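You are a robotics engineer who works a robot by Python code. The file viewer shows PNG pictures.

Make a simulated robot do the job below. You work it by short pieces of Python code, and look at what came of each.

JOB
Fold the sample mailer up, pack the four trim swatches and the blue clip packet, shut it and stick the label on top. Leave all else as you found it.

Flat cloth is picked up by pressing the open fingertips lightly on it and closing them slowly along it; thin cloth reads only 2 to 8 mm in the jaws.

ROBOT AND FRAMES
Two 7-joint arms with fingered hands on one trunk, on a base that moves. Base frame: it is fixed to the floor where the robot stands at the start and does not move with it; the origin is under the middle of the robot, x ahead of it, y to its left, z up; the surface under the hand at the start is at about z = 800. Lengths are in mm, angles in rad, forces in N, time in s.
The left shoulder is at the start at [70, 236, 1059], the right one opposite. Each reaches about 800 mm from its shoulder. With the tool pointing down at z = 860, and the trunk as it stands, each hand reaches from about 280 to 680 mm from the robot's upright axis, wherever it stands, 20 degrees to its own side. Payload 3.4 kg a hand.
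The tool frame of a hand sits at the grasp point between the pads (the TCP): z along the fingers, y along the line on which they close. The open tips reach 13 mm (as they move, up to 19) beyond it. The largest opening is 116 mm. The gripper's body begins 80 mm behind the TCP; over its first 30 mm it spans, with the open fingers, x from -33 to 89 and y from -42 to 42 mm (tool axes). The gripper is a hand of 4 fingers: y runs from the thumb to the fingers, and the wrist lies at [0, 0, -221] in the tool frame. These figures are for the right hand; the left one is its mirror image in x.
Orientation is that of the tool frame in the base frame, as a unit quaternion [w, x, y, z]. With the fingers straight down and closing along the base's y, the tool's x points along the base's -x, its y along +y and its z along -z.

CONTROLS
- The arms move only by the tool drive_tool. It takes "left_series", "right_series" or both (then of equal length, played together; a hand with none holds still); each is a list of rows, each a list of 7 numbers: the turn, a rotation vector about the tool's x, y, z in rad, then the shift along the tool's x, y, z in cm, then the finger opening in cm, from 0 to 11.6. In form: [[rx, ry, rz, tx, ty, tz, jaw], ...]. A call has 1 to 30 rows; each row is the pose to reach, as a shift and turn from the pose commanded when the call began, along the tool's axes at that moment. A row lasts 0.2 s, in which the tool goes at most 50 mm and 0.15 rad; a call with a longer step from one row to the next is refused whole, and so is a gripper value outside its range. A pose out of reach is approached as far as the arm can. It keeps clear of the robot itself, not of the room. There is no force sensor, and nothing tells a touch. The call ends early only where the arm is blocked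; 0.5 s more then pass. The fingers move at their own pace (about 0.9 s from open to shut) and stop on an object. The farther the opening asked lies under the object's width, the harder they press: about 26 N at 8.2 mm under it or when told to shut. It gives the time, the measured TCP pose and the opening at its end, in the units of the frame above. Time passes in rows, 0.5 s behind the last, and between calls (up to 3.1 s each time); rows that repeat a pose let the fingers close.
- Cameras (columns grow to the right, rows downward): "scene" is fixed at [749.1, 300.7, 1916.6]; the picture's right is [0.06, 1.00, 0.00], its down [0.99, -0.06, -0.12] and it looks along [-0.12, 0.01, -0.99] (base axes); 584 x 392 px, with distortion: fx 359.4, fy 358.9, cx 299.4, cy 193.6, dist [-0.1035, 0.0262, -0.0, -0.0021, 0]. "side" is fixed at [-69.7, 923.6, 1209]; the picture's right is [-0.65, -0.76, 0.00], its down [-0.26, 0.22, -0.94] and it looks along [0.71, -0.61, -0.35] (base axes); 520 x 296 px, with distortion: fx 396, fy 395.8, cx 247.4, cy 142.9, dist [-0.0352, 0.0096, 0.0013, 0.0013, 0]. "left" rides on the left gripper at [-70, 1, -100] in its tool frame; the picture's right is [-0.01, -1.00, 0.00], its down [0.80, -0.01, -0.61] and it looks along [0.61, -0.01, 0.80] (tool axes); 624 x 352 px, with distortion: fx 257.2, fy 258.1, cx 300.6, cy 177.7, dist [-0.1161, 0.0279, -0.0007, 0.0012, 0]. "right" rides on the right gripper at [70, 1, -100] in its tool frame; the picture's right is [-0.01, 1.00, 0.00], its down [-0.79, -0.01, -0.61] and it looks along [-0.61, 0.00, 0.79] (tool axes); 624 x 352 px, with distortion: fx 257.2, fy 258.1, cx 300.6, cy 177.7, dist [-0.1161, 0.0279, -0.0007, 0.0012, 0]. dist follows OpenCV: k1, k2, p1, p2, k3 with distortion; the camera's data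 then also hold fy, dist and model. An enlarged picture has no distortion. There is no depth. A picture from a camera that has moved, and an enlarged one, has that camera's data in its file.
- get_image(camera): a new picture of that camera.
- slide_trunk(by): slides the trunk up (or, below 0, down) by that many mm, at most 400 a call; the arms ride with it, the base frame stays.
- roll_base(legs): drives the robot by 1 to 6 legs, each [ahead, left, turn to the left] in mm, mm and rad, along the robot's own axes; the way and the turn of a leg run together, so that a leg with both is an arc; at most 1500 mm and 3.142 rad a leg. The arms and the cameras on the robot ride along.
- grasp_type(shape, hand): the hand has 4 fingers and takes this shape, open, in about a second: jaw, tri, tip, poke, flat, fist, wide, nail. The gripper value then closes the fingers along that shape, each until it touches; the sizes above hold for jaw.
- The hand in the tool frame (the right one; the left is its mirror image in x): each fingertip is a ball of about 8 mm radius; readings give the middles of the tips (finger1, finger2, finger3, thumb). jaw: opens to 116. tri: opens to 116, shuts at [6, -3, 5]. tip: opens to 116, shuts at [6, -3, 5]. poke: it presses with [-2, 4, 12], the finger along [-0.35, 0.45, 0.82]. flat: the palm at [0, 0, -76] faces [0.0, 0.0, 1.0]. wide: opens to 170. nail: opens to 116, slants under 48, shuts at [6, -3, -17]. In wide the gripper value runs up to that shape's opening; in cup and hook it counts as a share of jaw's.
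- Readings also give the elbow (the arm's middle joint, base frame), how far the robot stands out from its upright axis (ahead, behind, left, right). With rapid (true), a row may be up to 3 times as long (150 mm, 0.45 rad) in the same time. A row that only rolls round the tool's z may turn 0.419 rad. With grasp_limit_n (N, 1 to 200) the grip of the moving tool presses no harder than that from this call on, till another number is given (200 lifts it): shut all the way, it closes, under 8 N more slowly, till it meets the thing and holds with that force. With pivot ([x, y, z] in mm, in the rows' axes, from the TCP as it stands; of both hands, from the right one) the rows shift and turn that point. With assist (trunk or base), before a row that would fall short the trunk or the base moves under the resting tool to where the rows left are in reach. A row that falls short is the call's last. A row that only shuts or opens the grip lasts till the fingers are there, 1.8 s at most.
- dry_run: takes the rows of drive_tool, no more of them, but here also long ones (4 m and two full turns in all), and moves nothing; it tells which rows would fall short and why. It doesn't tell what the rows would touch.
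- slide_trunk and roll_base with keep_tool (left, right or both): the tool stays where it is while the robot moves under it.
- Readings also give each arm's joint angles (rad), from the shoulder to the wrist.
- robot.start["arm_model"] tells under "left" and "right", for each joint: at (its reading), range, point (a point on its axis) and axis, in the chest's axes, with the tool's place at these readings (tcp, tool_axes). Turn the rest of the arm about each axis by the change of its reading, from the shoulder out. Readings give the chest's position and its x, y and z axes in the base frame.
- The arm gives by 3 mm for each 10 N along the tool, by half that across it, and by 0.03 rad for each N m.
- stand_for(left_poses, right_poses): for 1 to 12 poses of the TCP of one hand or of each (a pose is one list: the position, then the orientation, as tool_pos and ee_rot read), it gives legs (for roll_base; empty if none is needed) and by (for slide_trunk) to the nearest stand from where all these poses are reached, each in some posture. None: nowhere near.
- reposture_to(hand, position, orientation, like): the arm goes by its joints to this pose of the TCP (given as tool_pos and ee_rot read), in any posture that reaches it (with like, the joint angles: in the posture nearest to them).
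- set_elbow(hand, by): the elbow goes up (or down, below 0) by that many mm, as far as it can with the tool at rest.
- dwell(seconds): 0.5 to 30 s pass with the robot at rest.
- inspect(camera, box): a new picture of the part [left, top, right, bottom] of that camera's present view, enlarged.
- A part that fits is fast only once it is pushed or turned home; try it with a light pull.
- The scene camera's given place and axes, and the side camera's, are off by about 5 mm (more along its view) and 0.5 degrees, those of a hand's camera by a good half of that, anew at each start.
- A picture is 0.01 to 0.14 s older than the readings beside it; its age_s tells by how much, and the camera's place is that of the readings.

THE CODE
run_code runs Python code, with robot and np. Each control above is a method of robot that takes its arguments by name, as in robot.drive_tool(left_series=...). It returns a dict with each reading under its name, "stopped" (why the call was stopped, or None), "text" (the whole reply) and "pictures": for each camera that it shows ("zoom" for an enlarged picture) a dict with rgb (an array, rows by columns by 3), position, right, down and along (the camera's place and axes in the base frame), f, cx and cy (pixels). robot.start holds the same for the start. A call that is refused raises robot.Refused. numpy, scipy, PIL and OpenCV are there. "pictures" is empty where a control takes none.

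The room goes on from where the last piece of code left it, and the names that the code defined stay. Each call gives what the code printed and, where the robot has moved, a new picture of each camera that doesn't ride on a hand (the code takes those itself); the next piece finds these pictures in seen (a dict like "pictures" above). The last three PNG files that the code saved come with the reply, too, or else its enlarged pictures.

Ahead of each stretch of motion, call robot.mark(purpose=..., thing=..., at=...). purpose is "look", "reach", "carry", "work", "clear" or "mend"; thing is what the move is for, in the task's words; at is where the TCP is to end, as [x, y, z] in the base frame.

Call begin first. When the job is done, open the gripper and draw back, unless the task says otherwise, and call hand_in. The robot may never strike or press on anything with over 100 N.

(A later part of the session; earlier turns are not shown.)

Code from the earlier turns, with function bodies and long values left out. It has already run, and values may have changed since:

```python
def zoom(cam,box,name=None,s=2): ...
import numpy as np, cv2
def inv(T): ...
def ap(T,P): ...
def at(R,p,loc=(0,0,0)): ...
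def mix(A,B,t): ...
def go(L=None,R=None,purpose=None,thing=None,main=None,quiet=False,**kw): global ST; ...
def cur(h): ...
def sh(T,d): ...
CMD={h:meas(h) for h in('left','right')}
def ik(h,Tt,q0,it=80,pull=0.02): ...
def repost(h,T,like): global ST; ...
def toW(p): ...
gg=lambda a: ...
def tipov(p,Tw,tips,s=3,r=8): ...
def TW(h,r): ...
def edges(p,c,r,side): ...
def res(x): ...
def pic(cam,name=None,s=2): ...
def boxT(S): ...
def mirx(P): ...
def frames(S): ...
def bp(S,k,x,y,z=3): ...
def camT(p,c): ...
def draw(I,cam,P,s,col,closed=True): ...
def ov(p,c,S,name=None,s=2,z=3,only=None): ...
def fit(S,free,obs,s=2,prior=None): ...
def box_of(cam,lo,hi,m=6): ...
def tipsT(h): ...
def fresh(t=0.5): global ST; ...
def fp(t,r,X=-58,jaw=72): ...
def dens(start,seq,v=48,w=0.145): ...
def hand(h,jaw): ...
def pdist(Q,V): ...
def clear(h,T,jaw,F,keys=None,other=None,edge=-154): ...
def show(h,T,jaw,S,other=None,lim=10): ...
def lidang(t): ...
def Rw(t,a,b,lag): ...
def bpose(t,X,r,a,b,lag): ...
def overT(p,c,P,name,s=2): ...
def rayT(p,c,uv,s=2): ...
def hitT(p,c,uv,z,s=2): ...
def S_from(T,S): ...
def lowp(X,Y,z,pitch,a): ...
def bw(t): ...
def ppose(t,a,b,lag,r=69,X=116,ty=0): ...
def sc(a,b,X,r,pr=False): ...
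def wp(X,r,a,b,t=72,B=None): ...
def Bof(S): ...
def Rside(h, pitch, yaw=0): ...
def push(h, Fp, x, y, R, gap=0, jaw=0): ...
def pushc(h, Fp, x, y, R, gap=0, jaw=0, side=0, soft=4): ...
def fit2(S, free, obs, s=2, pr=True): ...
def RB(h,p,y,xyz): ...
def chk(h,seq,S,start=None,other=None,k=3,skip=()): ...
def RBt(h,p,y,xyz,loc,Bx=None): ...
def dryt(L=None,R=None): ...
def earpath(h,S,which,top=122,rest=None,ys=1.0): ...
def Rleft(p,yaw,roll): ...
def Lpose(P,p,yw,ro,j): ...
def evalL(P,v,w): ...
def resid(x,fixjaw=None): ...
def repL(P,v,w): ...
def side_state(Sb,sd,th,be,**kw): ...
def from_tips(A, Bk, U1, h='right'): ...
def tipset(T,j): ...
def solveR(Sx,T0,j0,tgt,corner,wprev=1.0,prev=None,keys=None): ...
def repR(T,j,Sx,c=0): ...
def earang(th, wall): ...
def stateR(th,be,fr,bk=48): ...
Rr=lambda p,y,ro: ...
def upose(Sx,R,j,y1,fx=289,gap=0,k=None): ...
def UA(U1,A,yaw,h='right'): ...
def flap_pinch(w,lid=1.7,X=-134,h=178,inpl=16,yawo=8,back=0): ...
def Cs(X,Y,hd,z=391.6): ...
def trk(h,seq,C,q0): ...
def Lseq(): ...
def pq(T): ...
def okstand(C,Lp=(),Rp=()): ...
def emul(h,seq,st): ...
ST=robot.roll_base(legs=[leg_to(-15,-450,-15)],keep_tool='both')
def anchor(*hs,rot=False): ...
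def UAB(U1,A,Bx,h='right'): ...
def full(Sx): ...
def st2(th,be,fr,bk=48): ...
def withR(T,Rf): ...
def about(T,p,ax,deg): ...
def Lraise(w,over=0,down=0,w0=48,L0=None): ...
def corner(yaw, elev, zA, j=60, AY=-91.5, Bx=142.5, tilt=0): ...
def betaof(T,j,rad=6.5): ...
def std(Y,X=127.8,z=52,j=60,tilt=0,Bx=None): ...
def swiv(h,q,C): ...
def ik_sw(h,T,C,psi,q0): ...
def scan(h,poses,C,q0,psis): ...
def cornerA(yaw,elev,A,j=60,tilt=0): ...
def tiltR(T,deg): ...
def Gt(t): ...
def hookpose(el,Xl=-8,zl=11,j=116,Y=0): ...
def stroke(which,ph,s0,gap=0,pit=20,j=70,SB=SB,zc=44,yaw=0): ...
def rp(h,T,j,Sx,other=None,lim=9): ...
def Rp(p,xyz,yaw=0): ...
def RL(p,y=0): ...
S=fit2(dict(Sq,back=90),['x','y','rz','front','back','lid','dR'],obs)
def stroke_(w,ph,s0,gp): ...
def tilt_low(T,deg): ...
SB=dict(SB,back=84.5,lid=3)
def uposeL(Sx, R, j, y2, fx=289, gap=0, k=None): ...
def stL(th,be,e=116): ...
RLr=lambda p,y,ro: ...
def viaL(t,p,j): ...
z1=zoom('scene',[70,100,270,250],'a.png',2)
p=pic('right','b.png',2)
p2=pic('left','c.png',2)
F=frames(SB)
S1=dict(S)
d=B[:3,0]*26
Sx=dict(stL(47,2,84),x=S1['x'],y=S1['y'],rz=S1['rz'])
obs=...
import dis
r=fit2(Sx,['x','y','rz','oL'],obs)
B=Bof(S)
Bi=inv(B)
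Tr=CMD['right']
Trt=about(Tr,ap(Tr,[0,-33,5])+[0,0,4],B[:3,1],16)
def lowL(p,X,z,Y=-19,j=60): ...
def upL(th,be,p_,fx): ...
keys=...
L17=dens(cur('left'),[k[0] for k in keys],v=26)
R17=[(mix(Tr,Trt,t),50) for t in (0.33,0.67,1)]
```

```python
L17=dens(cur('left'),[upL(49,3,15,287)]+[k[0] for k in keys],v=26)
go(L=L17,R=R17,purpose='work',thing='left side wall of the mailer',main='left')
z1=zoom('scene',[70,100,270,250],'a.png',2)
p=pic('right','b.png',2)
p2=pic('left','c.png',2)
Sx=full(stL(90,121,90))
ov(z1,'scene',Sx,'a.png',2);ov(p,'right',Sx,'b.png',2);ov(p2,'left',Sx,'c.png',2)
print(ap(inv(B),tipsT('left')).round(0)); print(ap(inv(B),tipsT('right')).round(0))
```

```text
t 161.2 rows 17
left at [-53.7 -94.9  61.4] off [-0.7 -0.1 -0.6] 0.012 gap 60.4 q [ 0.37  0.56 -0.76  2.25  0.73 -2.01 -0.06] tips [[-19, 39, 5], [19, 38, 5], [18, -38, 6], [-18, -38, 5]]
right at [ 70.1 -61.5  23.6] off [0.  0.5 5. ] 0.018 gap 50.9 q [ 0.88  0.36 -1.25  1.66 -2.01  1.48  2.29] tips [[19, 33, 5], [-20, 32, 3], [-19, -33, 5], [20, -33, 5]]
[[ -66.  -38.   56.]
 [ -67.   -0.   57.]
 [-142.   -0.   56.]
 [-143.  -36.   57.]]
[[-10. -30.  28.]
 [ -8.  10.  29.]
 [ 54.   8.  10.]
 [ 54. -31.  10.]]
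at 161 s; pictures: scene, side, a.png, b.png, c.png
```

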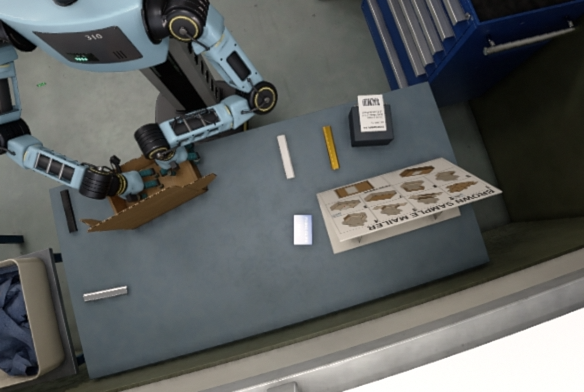

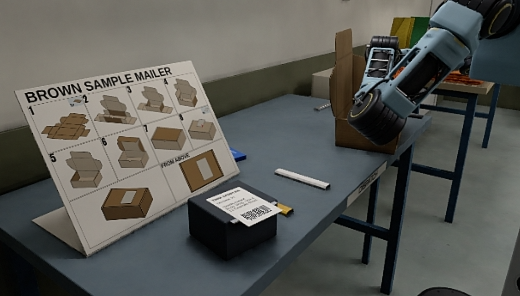

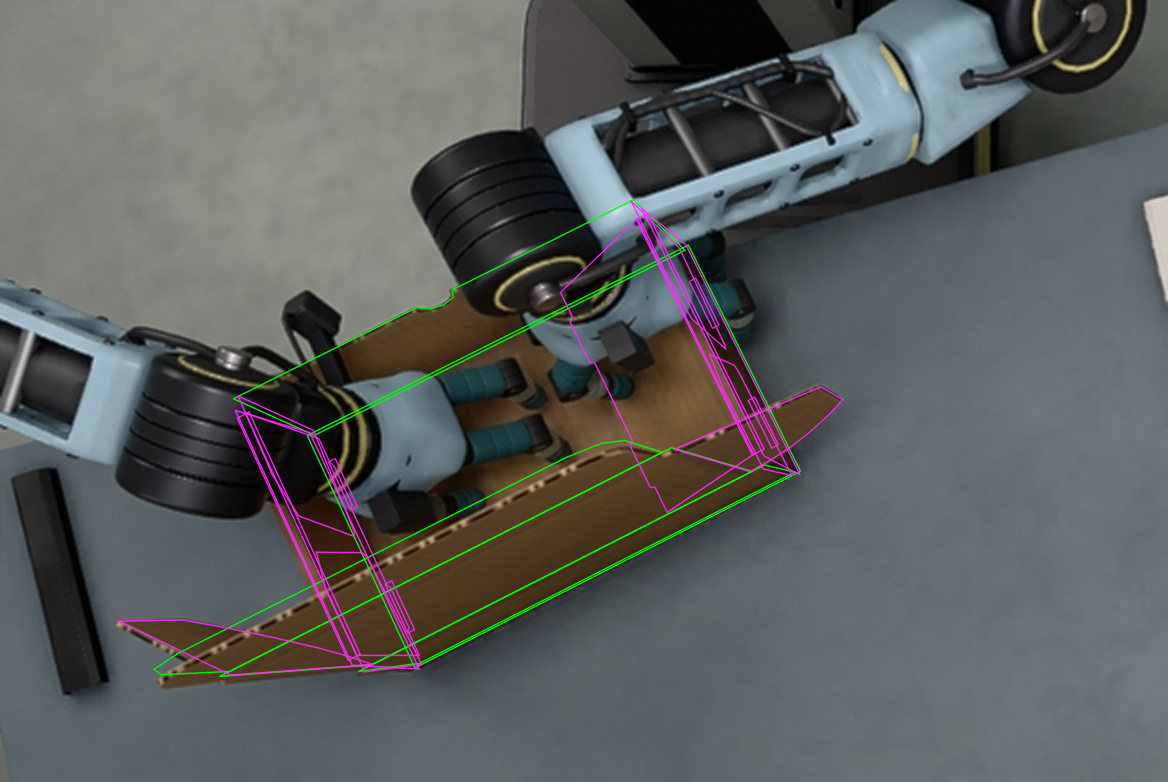

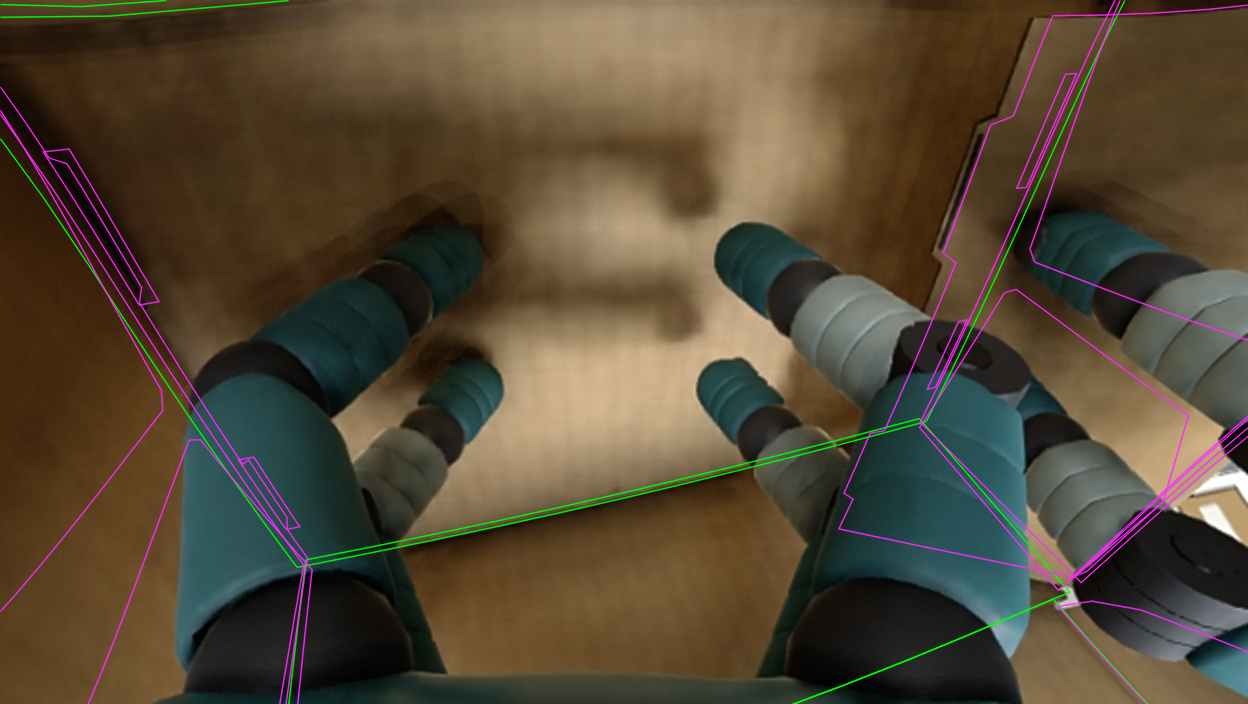

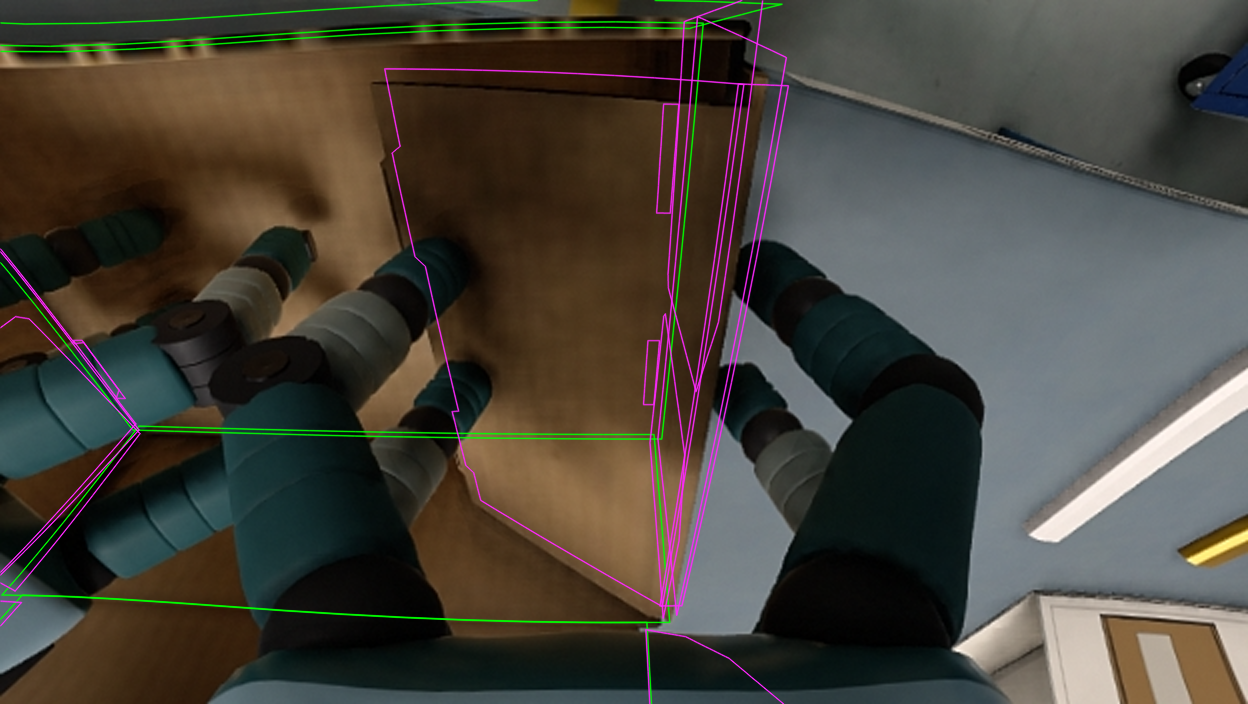

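```python
def stdL(Y,X=-127,z=52,tilt=0): return B@at(Rside('left',90+tilt),[X,Y,z],[0,0,5])
T0=CMD['left'];T1=stdL(-18,-126,50)
L18=[(mix(T0,T1,0.4),42),(mix(T0,T1,0.8),22),(T1,0),(T1,0)]
go(L=L18,purpose='work',thing='left inner wall of the mailer',grasp_limit_n=200)
p=pic('right','b.png',2)
p2=pic('left','c.png',2)
print(ap(inv(B),tipsT('left')).round(0)); print(ap(inv(B),tipsT('right')).round(0))
zr=zoom('right',[400,0,624,200],'a.png',2)
```

```text
t 162.6 rows 4
left at [-74.  -98.5  53.6] off [ 0.8 -0.3 -1.4] 0.011 gap 33.7 q [ 0.37  0.7  -0.79  2.29  0.8  -1.91 -0.03] tips [[-19, 48, 6], [19, 46, 4], [18, -15, 5], [-18, -14, 5]]
right at [ 70.7 -61.4  23.5] off [0.6 0.6 4.9] 0.018 gap 49.8 q [ 0.88  0.35 -1.25  1.65 -2.01  1.48  2.29] tips [[19, 33, 5], [-20, 32, 3], [-18, -33, 5], [18, -34, 4]]
[[ -78.  -37.   48.]
 [ -79.    0.   50.]
 [-141.    0.   49.]
 [-140.  -36.   48.]]
[[ -9. -30.  28.]
 [ -7.  10.  28.]
 [ 54.   7.  10.]
 [ 55. -29.  11.]]
at 163 s; pictures: scene, side, b.png, c.png, a.png
```

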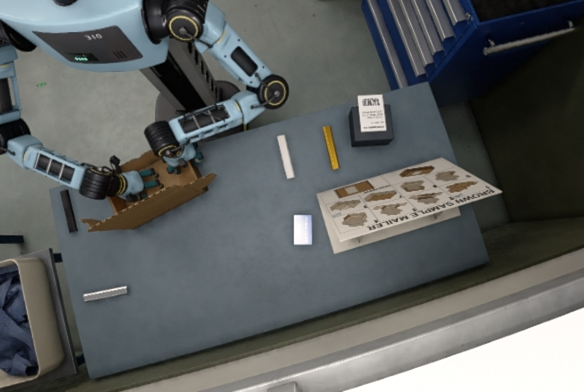

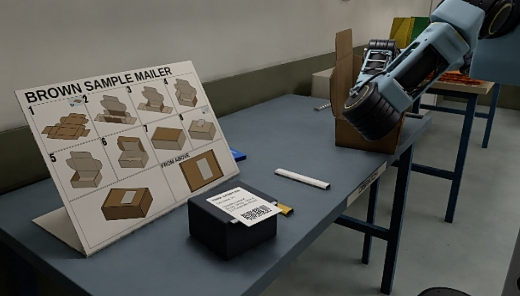

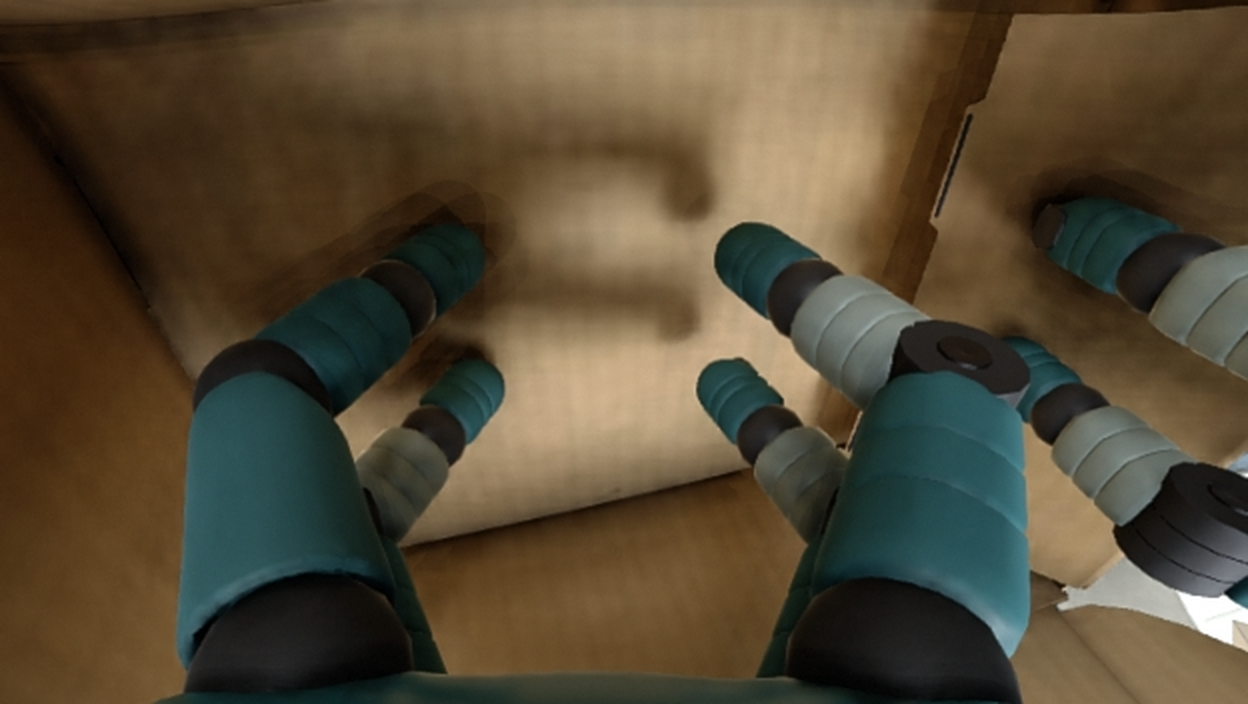

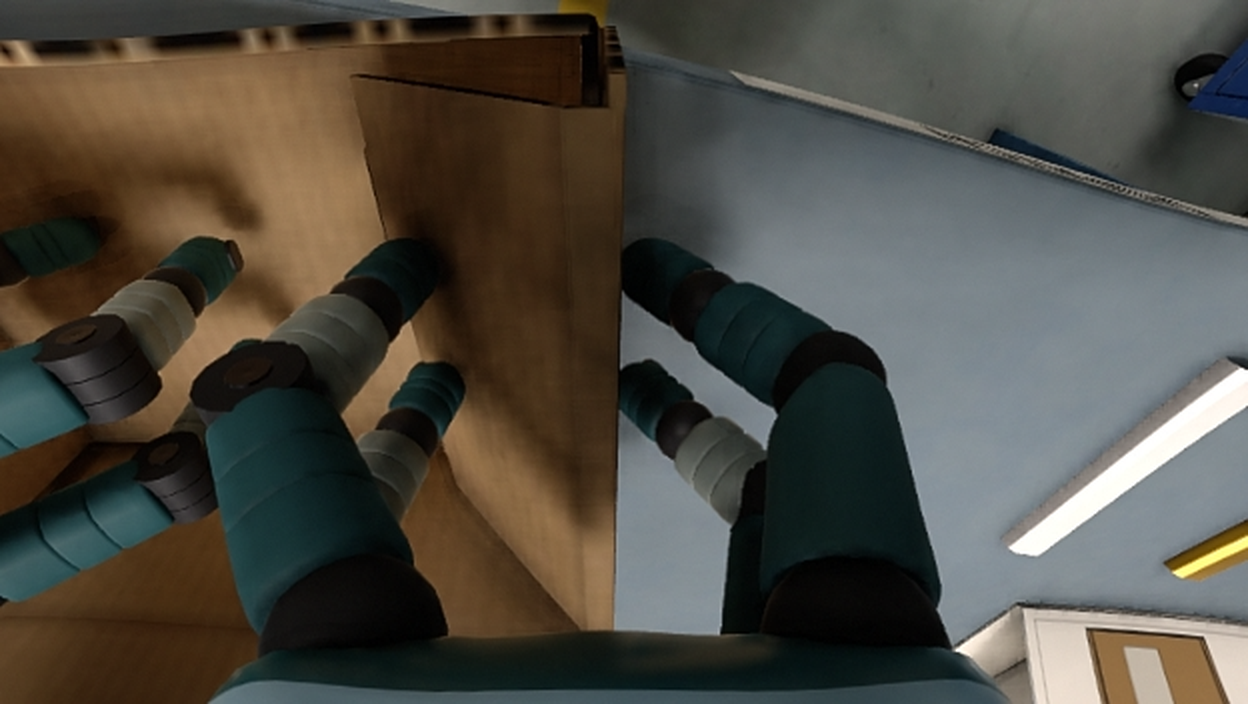

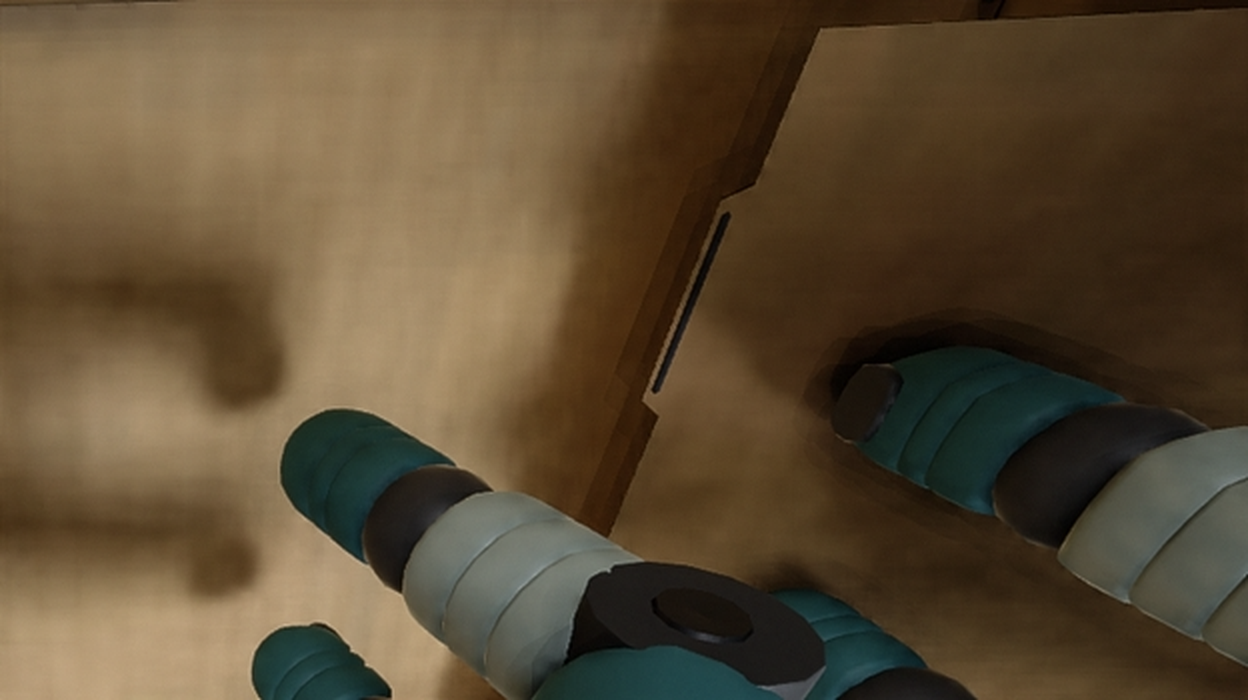

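```python
fresh(0.5)
print(ap(inv(B),tipsT('left')).round(0))
print(ST['text'][:900])
```

```text
t 163.4
left at [-77.7 -96.7  51.8] off [-2.9  1.4 -3.2] 0.009 gap 14.3 q [ 0.37  0.71 -0.79  2.29  0.8  -1.91 -0.03] tips [[-19, 27, 4], [19, 27, 5], [19, -2, 2], [-19, -3, 1]]
right at [ 70.8 -60.8  23.8] off [0.7 1.3 5.2] 0.025 gap 53.7 q [ 0.89  0.36 -1.25  1.65 -2.01  1.48  2.29] tips [[19, 33, 5], [-20, 32, 3], [-19, -36, 5], [19, -36, 5]]
[[-102.  -35.   47.]
 [-101.    3.   47.]
 [-131.    3.   50.]
 [-131.  -35.   50.]]
time_s: 163.4
left_tool_pos: [491.9, -14.7, 853.3]
left_ee_rot: [-0.001, 0.978, 0.208, 0.004]
left_finger_gap: 14.3
left_shape: jaw
left_fingertips: [[-19.3, 26.8, 4.3], [18.6, 27.3, 4.7], [19.3, -2.3, 1.8], [-18.7, -2.6, 1.2]]
left_joint angles: [0.368, 0.71, -0.794, 2.29, 0.799, -1.906, -0.03]
left_elbow: [343.9, 237.3, 995.7]
right_tool_pos: [559.8, -151.6, 825.3]
right_ee_rot: [-0.027, -0.202, 0.971, 0.124]
right_finger_gap: 53.7
right_shape: jaw
right_fingertips: [[19.2, 32.9, 4.6], [-20.3, 31.7, 3.4], [-19.1, -36.4, 5.1], [18.9, -36.0, 5.2]]
right_joint angles: [0.887, 0.356, -1.251, 1.653, -2.007, 1.485, 2.288]
right_elbow: [431.0, -471.3, 1029.0]
trunk travel left (down, up): [-699.0, 241.0]
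robot x, y, heading: [164.4, -155.2, -0.035]
stands out: [474.0, 263.0, 475.0, 371.0]
chest position: [161.8, -153.0, 1193.8]
chest axes: [[0.9993, -0.0365, -0.0003], [0.0365, 0.9993, -0.002]
at 164 s; pictures: scene, side
```

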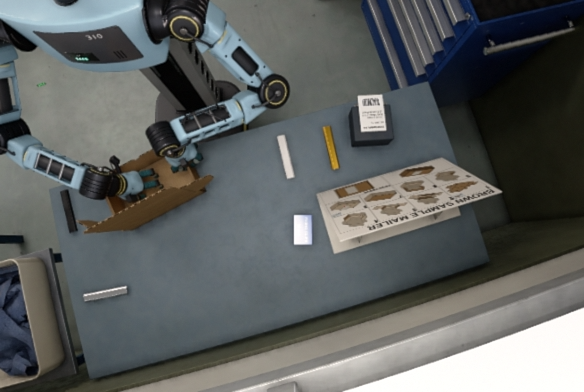

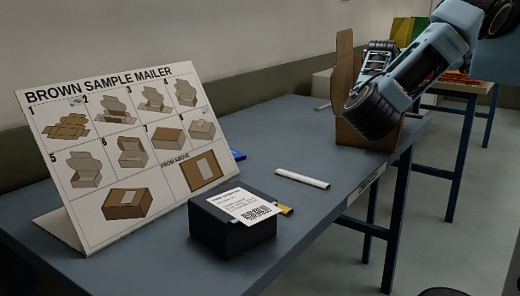

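```python
z1=zoom('scene',[70,100,270,250],'a.png',2)
p=pic('right','b.png',2)
p2=pic('left','c.png',2)
Sx=full(stL(90,170,90))
ov(z1,'scene',Sx,'a.png',2)
```

```text
at 164 s; pictures: b.png, c.png, a.png
```

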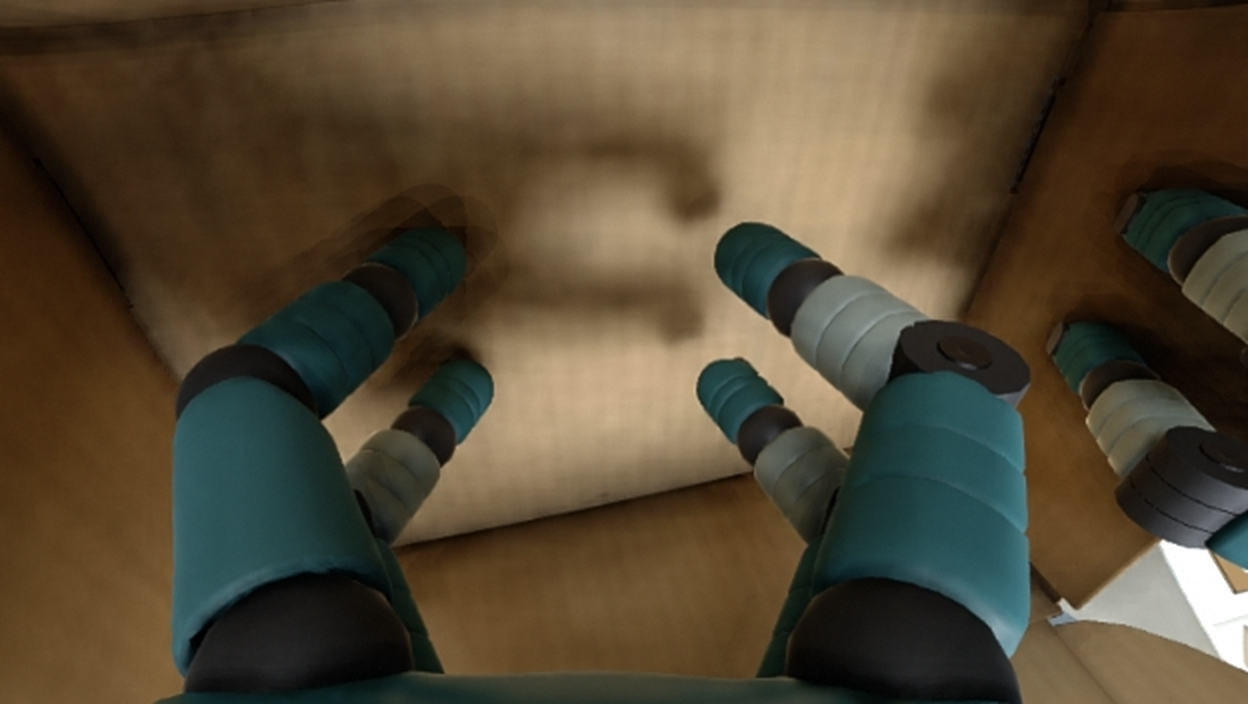

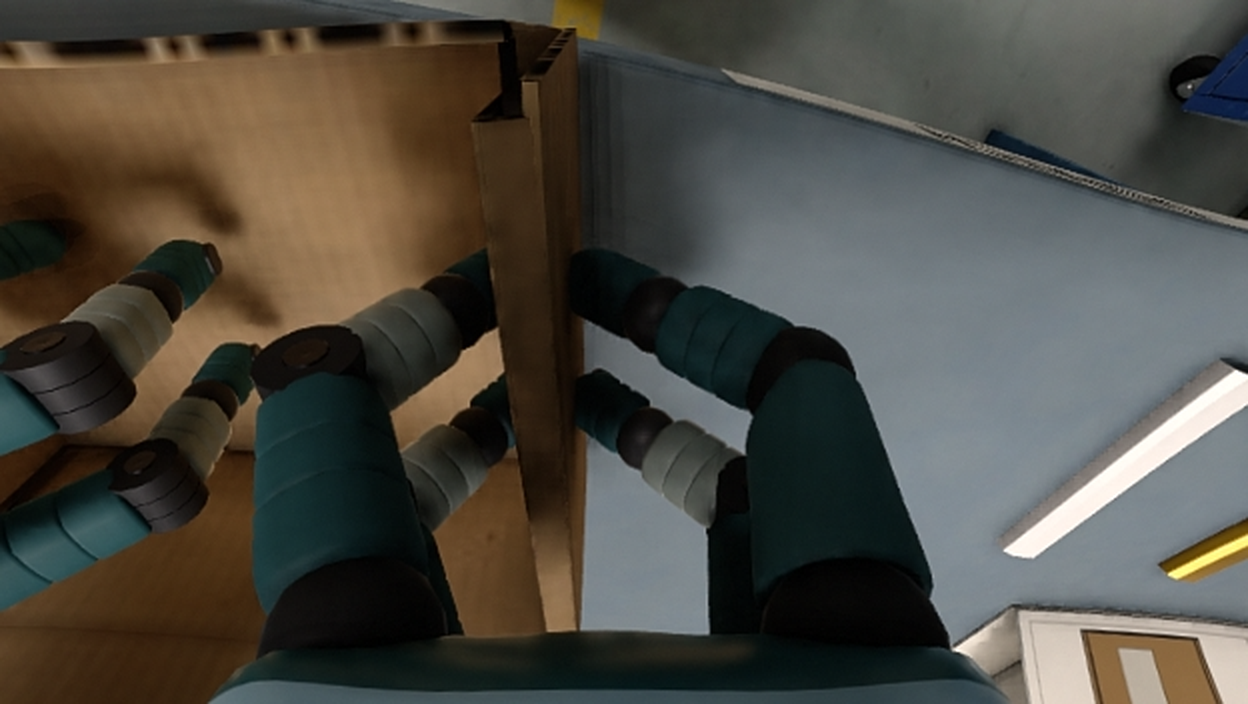

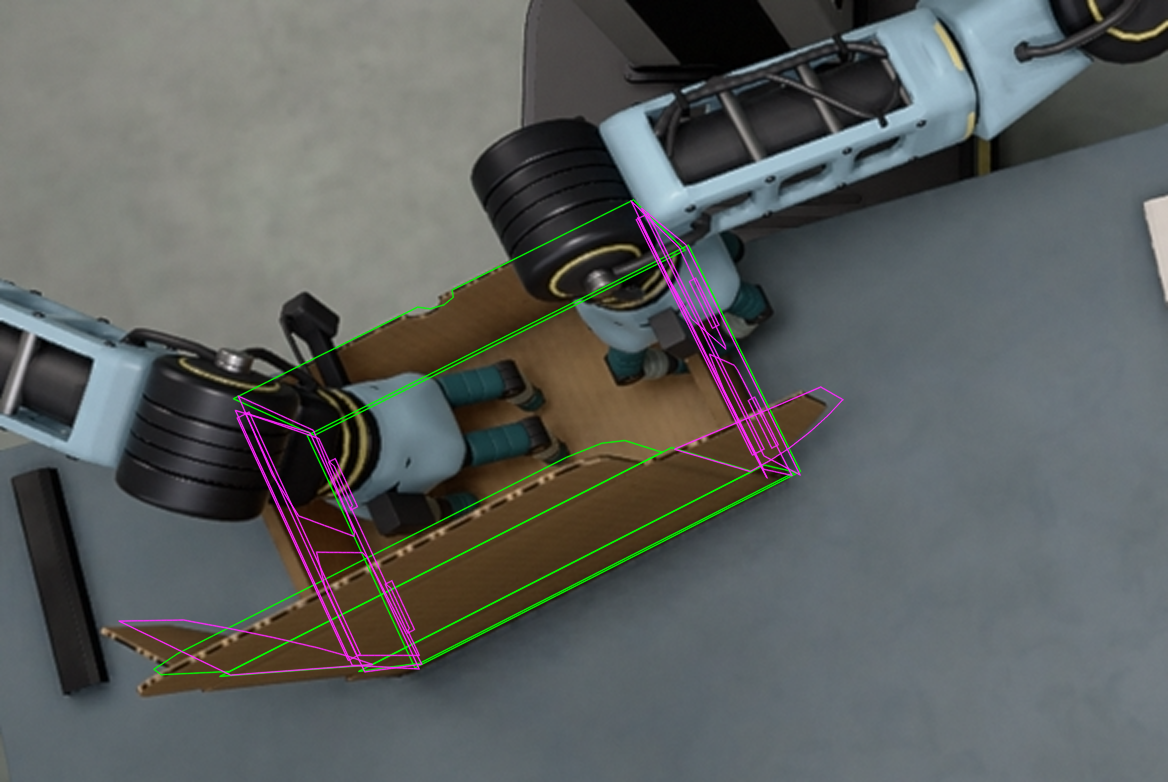

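```python
zr=zoom('right',[470,10,590,130],'a.png',2)
zr2=zoom('right',[0,50,120,170],'b.png',2)
zs_=zoom('side',[310,90,430,170],'c.png',2)
```

```text
at 164 s; pictures: a.png, b.png, c.png
```

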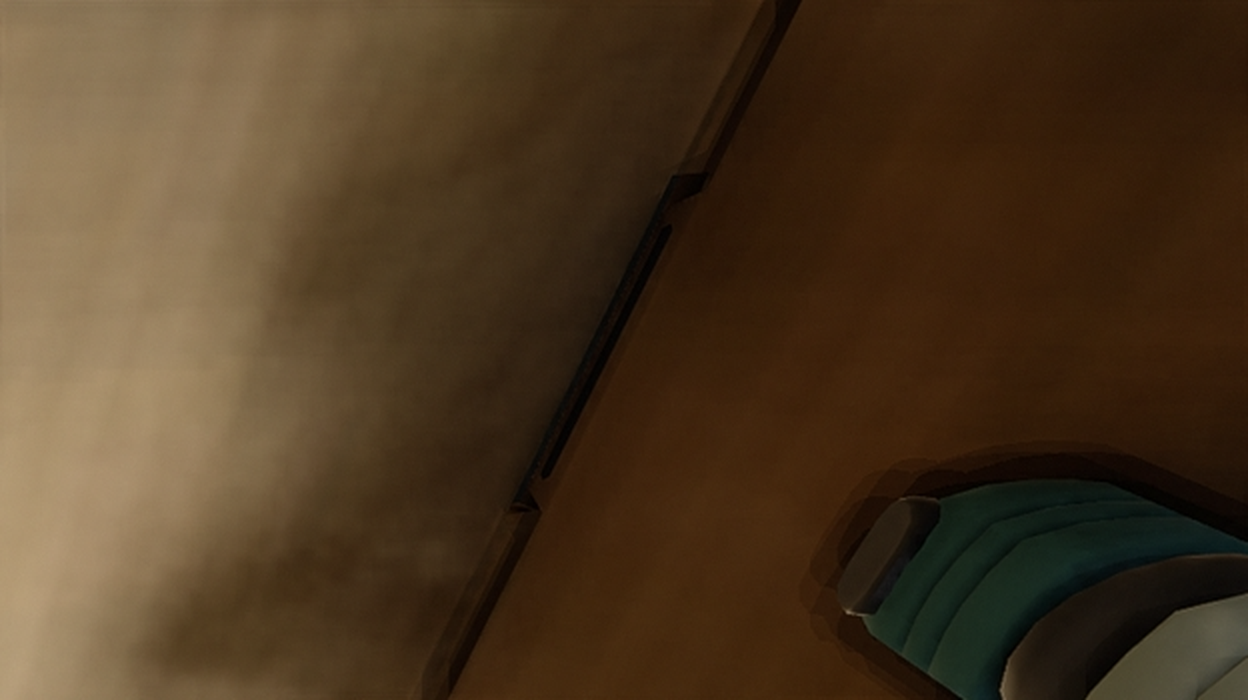

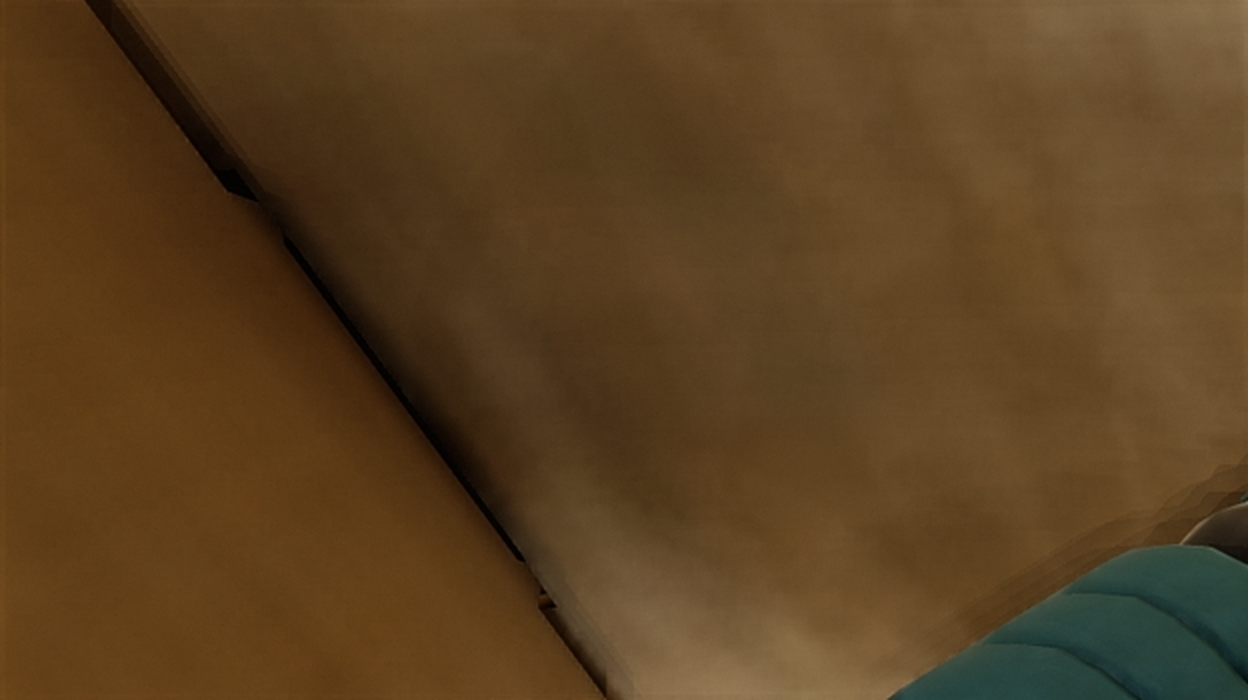

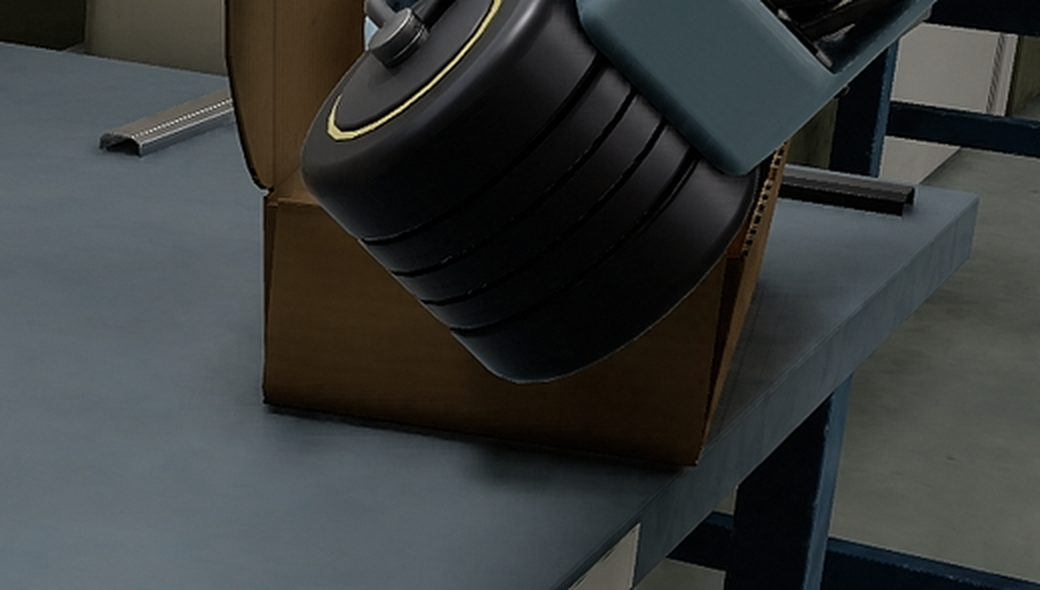

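```python
T0=CMD['left'];pv=tipsT('left').mean(0)
T1=sh(about(T0,pv,B[:3,1],10),B[:3,:3]@[-3,0,-8])
print(ap(Bi@T1,[[0,27,5],[0,-3,5],[0,0,-200]]).round(0))
L19=[(mix(T0,T1,t),0) for t in (0.33,0.67,1)]
go(L=L19,purpose='work',thing='left inner wall of the mailer')
p=pic('right','b.png',2)
p2=pic('left','c.png',2)
zr=zoom('right',[470,10,590,130],'a.png',2)
print(ap(inv(B),tipsT('left')).round(0)); print(ST['text'][-400:])
```

```text
[[-102.  -18.   39.]
 [-132.  -18.   44.]
 [ -93.  -18.  246.]]
t 164.9 rows 3
left at [-77.6 -97.2  52.3] off [-1.1  1.3  3.7] 0.022 gap 6.4 q [ 0.57  0.66 -0.99  2.19  0.87 -2.01  0.08] tips [[-19, 23, 3], [19, 22, 4], [19, 3, 2], [-18, 3, 1]]
right at [ 73.  -59.6  22.6] off [2.9 2.4 4. ] 0.028 gap 45.9 q [ 0.89  0.36 -1.25  1.66 -2.01  1.48  2.28] tips [[19, 33, 5], [-20, 32, 3], [-19, -34, 4], [20, -29, 5]]
[[-106.  -35.   46.]
 [-108.    3.   46.]
 [-126.    3.   50.]
 [-126.  -34.   51.]]
-1.253, 1.656, -2.014, 1.482, 2.285]
right_elbow: [431.7, -470.5, 1031.0]
left joints allow a turn about the tool's z of: [3.316, -2.793]
trunk travel left (down, up): [-699.0, 241.0]
robot x, y, heading: [164.5, -155.2, -0.035]
stands out: [472.0, 263.0, 459.0, 373.0]
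chest position: [161.5, -152.2, 1192.4]
chest axes: [[0.9993, -0.0367, 0.0001], [0.0367, 0.9993, -0.0004], [-0.0001, 0.0004, 1.0]]
at 165 s; pictures: scene, side, b.png, c.png, a.png
```

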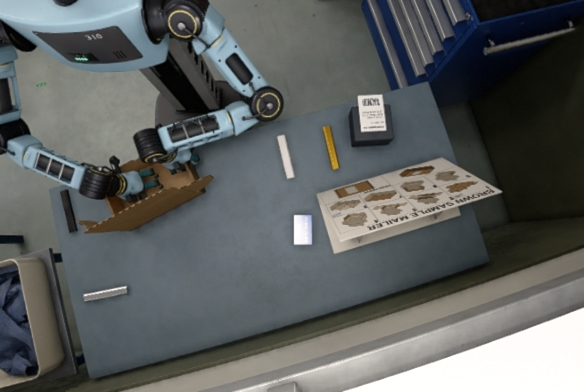

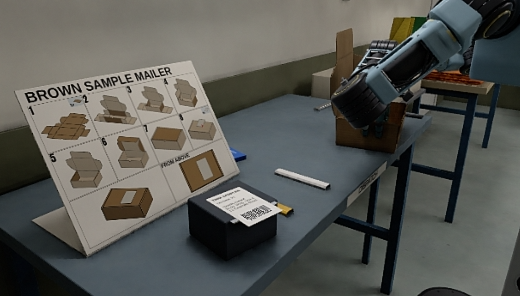

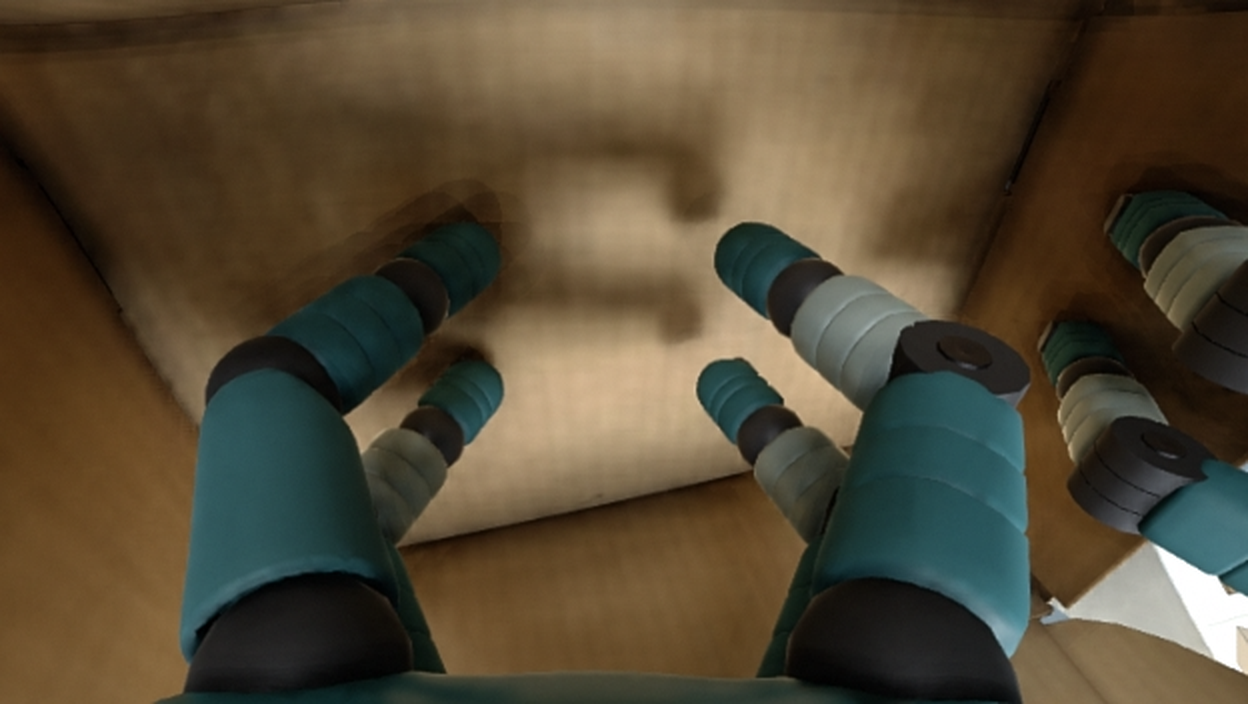

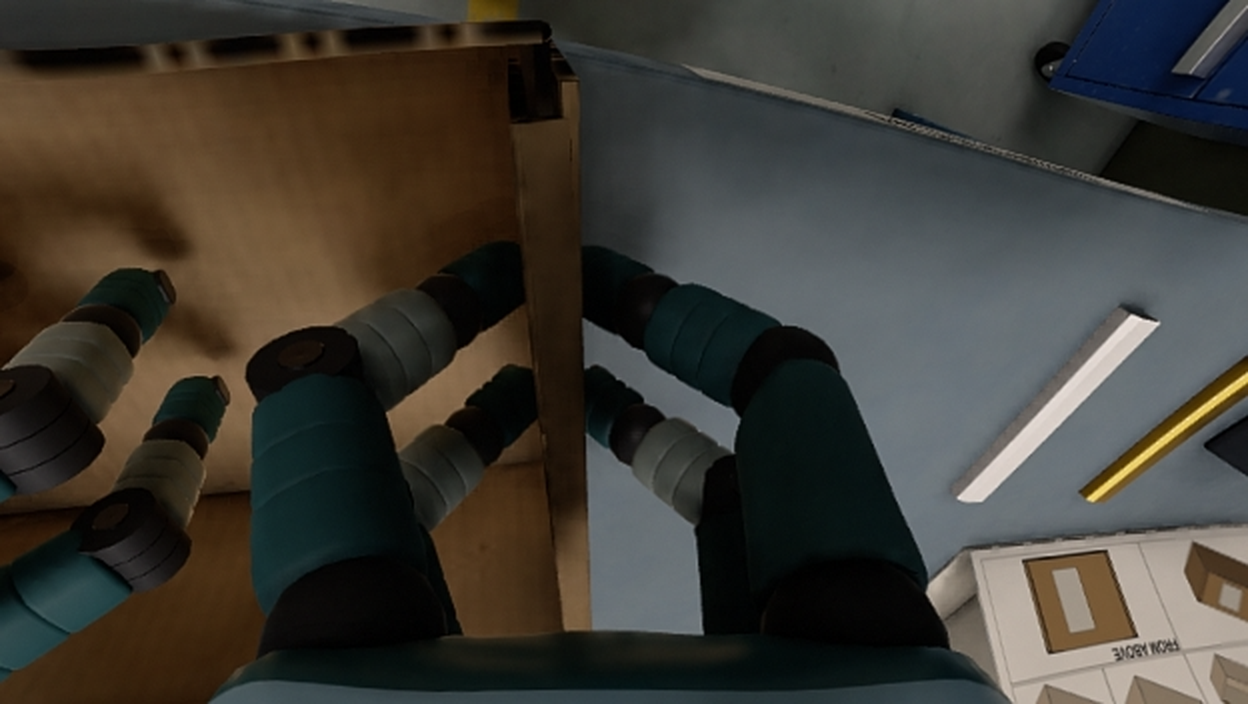

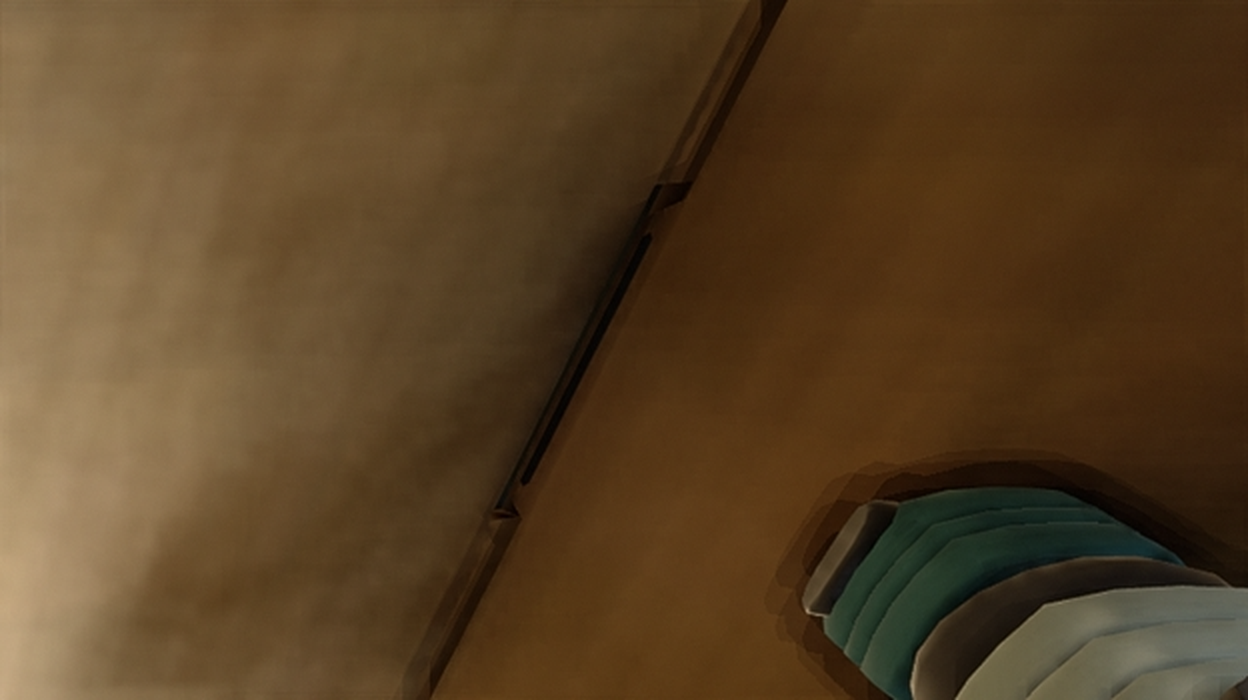

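```python
print(ST['text']); print([k for k in ST])
import cv2
from PIL import Image
def bright(p,name,g=0.55,s=2):
    a=(255*(p['rgb']/255.)**g).astype(np.uint8);im=Image.fromarray(a);im.resize((im.width*s,im.height*s),Image.LANCZOS).save(name)
zr=zoom('right',[490,30,550,105]);bright(zr,'a.png')
zr2=zoom('right',[0,60,75,170]);bright(zr2,'b.png')
```

```text
time_s: 164.9
left_tool_pos: [491.5, -14.9, 853.8]
left_ee_rot: [-0.078, 0.975, 0.208, -0.01]
left_finger_gap: 6.4
left_shape: jaw
left_fingertips: [[-18.8, 23.3, 2.7], [19.4, 21.7, 3.7], [19.0, 3.2, 1.9], [-17.7, 3.0, 0.7]]
left_joint angles: [0.572, 0.663, -0.993, 2.19, 0.873, -2.007, 0.08]
left_elbow: [384.4, 226.9, 1004.7]
right_tool_pos: [561.4, -153.5, 824.1]
right_ee_rot: [-0.024, -0.205, 0.971, 0.124]
right_finger_gap: 45.9
right_shape: jaw
right_fingertips: [[19.2, 32.9, 4.6], [-20.3, 31.7, 3.4], [-19.4, -33.6, 3.8], [19.5, -29.4, 4.6]]
right_joint angles: [0.887, 0.356, -1.253, 1.656, -2.014, 1.482, 2.285]
right_elbow: [431.7, -470.5, 1031.0]
left joints allow a turn about the tool's z of: [3.316, -2.793]
trunk travel left (down, up): [-699.0, 241.0]
robot x, y, heading: [164.5, -155.2, -0.035]
stands out: [472.0, 263.0, 459.0, 373.0]
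chest position: [161.5, -152.2, 1192.4]
chest axes: [[0.9993, -0.0367, 0.0001], [0.0367, 0.9993, -0.0004], [-0.0001, 0.0004, 1.0]]
['stopped', 'text', 'time_s', 'left_tool_pos', 'left_ee_rot', 'left_finger_gap', 'left_shape', 'left_fingertips', 'left_joint angles', 'left_elbow', 'right_tool_pos', 'right_ee_rot', 'right_finger_gap', 'right_shape', 'right_fingertips', 'right_joint angles', 'right_elbow', "left joints allow a turn about the tool's z of", 'trunk travel left (down, up)', 'robot x, y, heading', 'stands out', 'chest position', 'chest axes', 'pictures']
at 165 s; pictures: a.png, b.png
```

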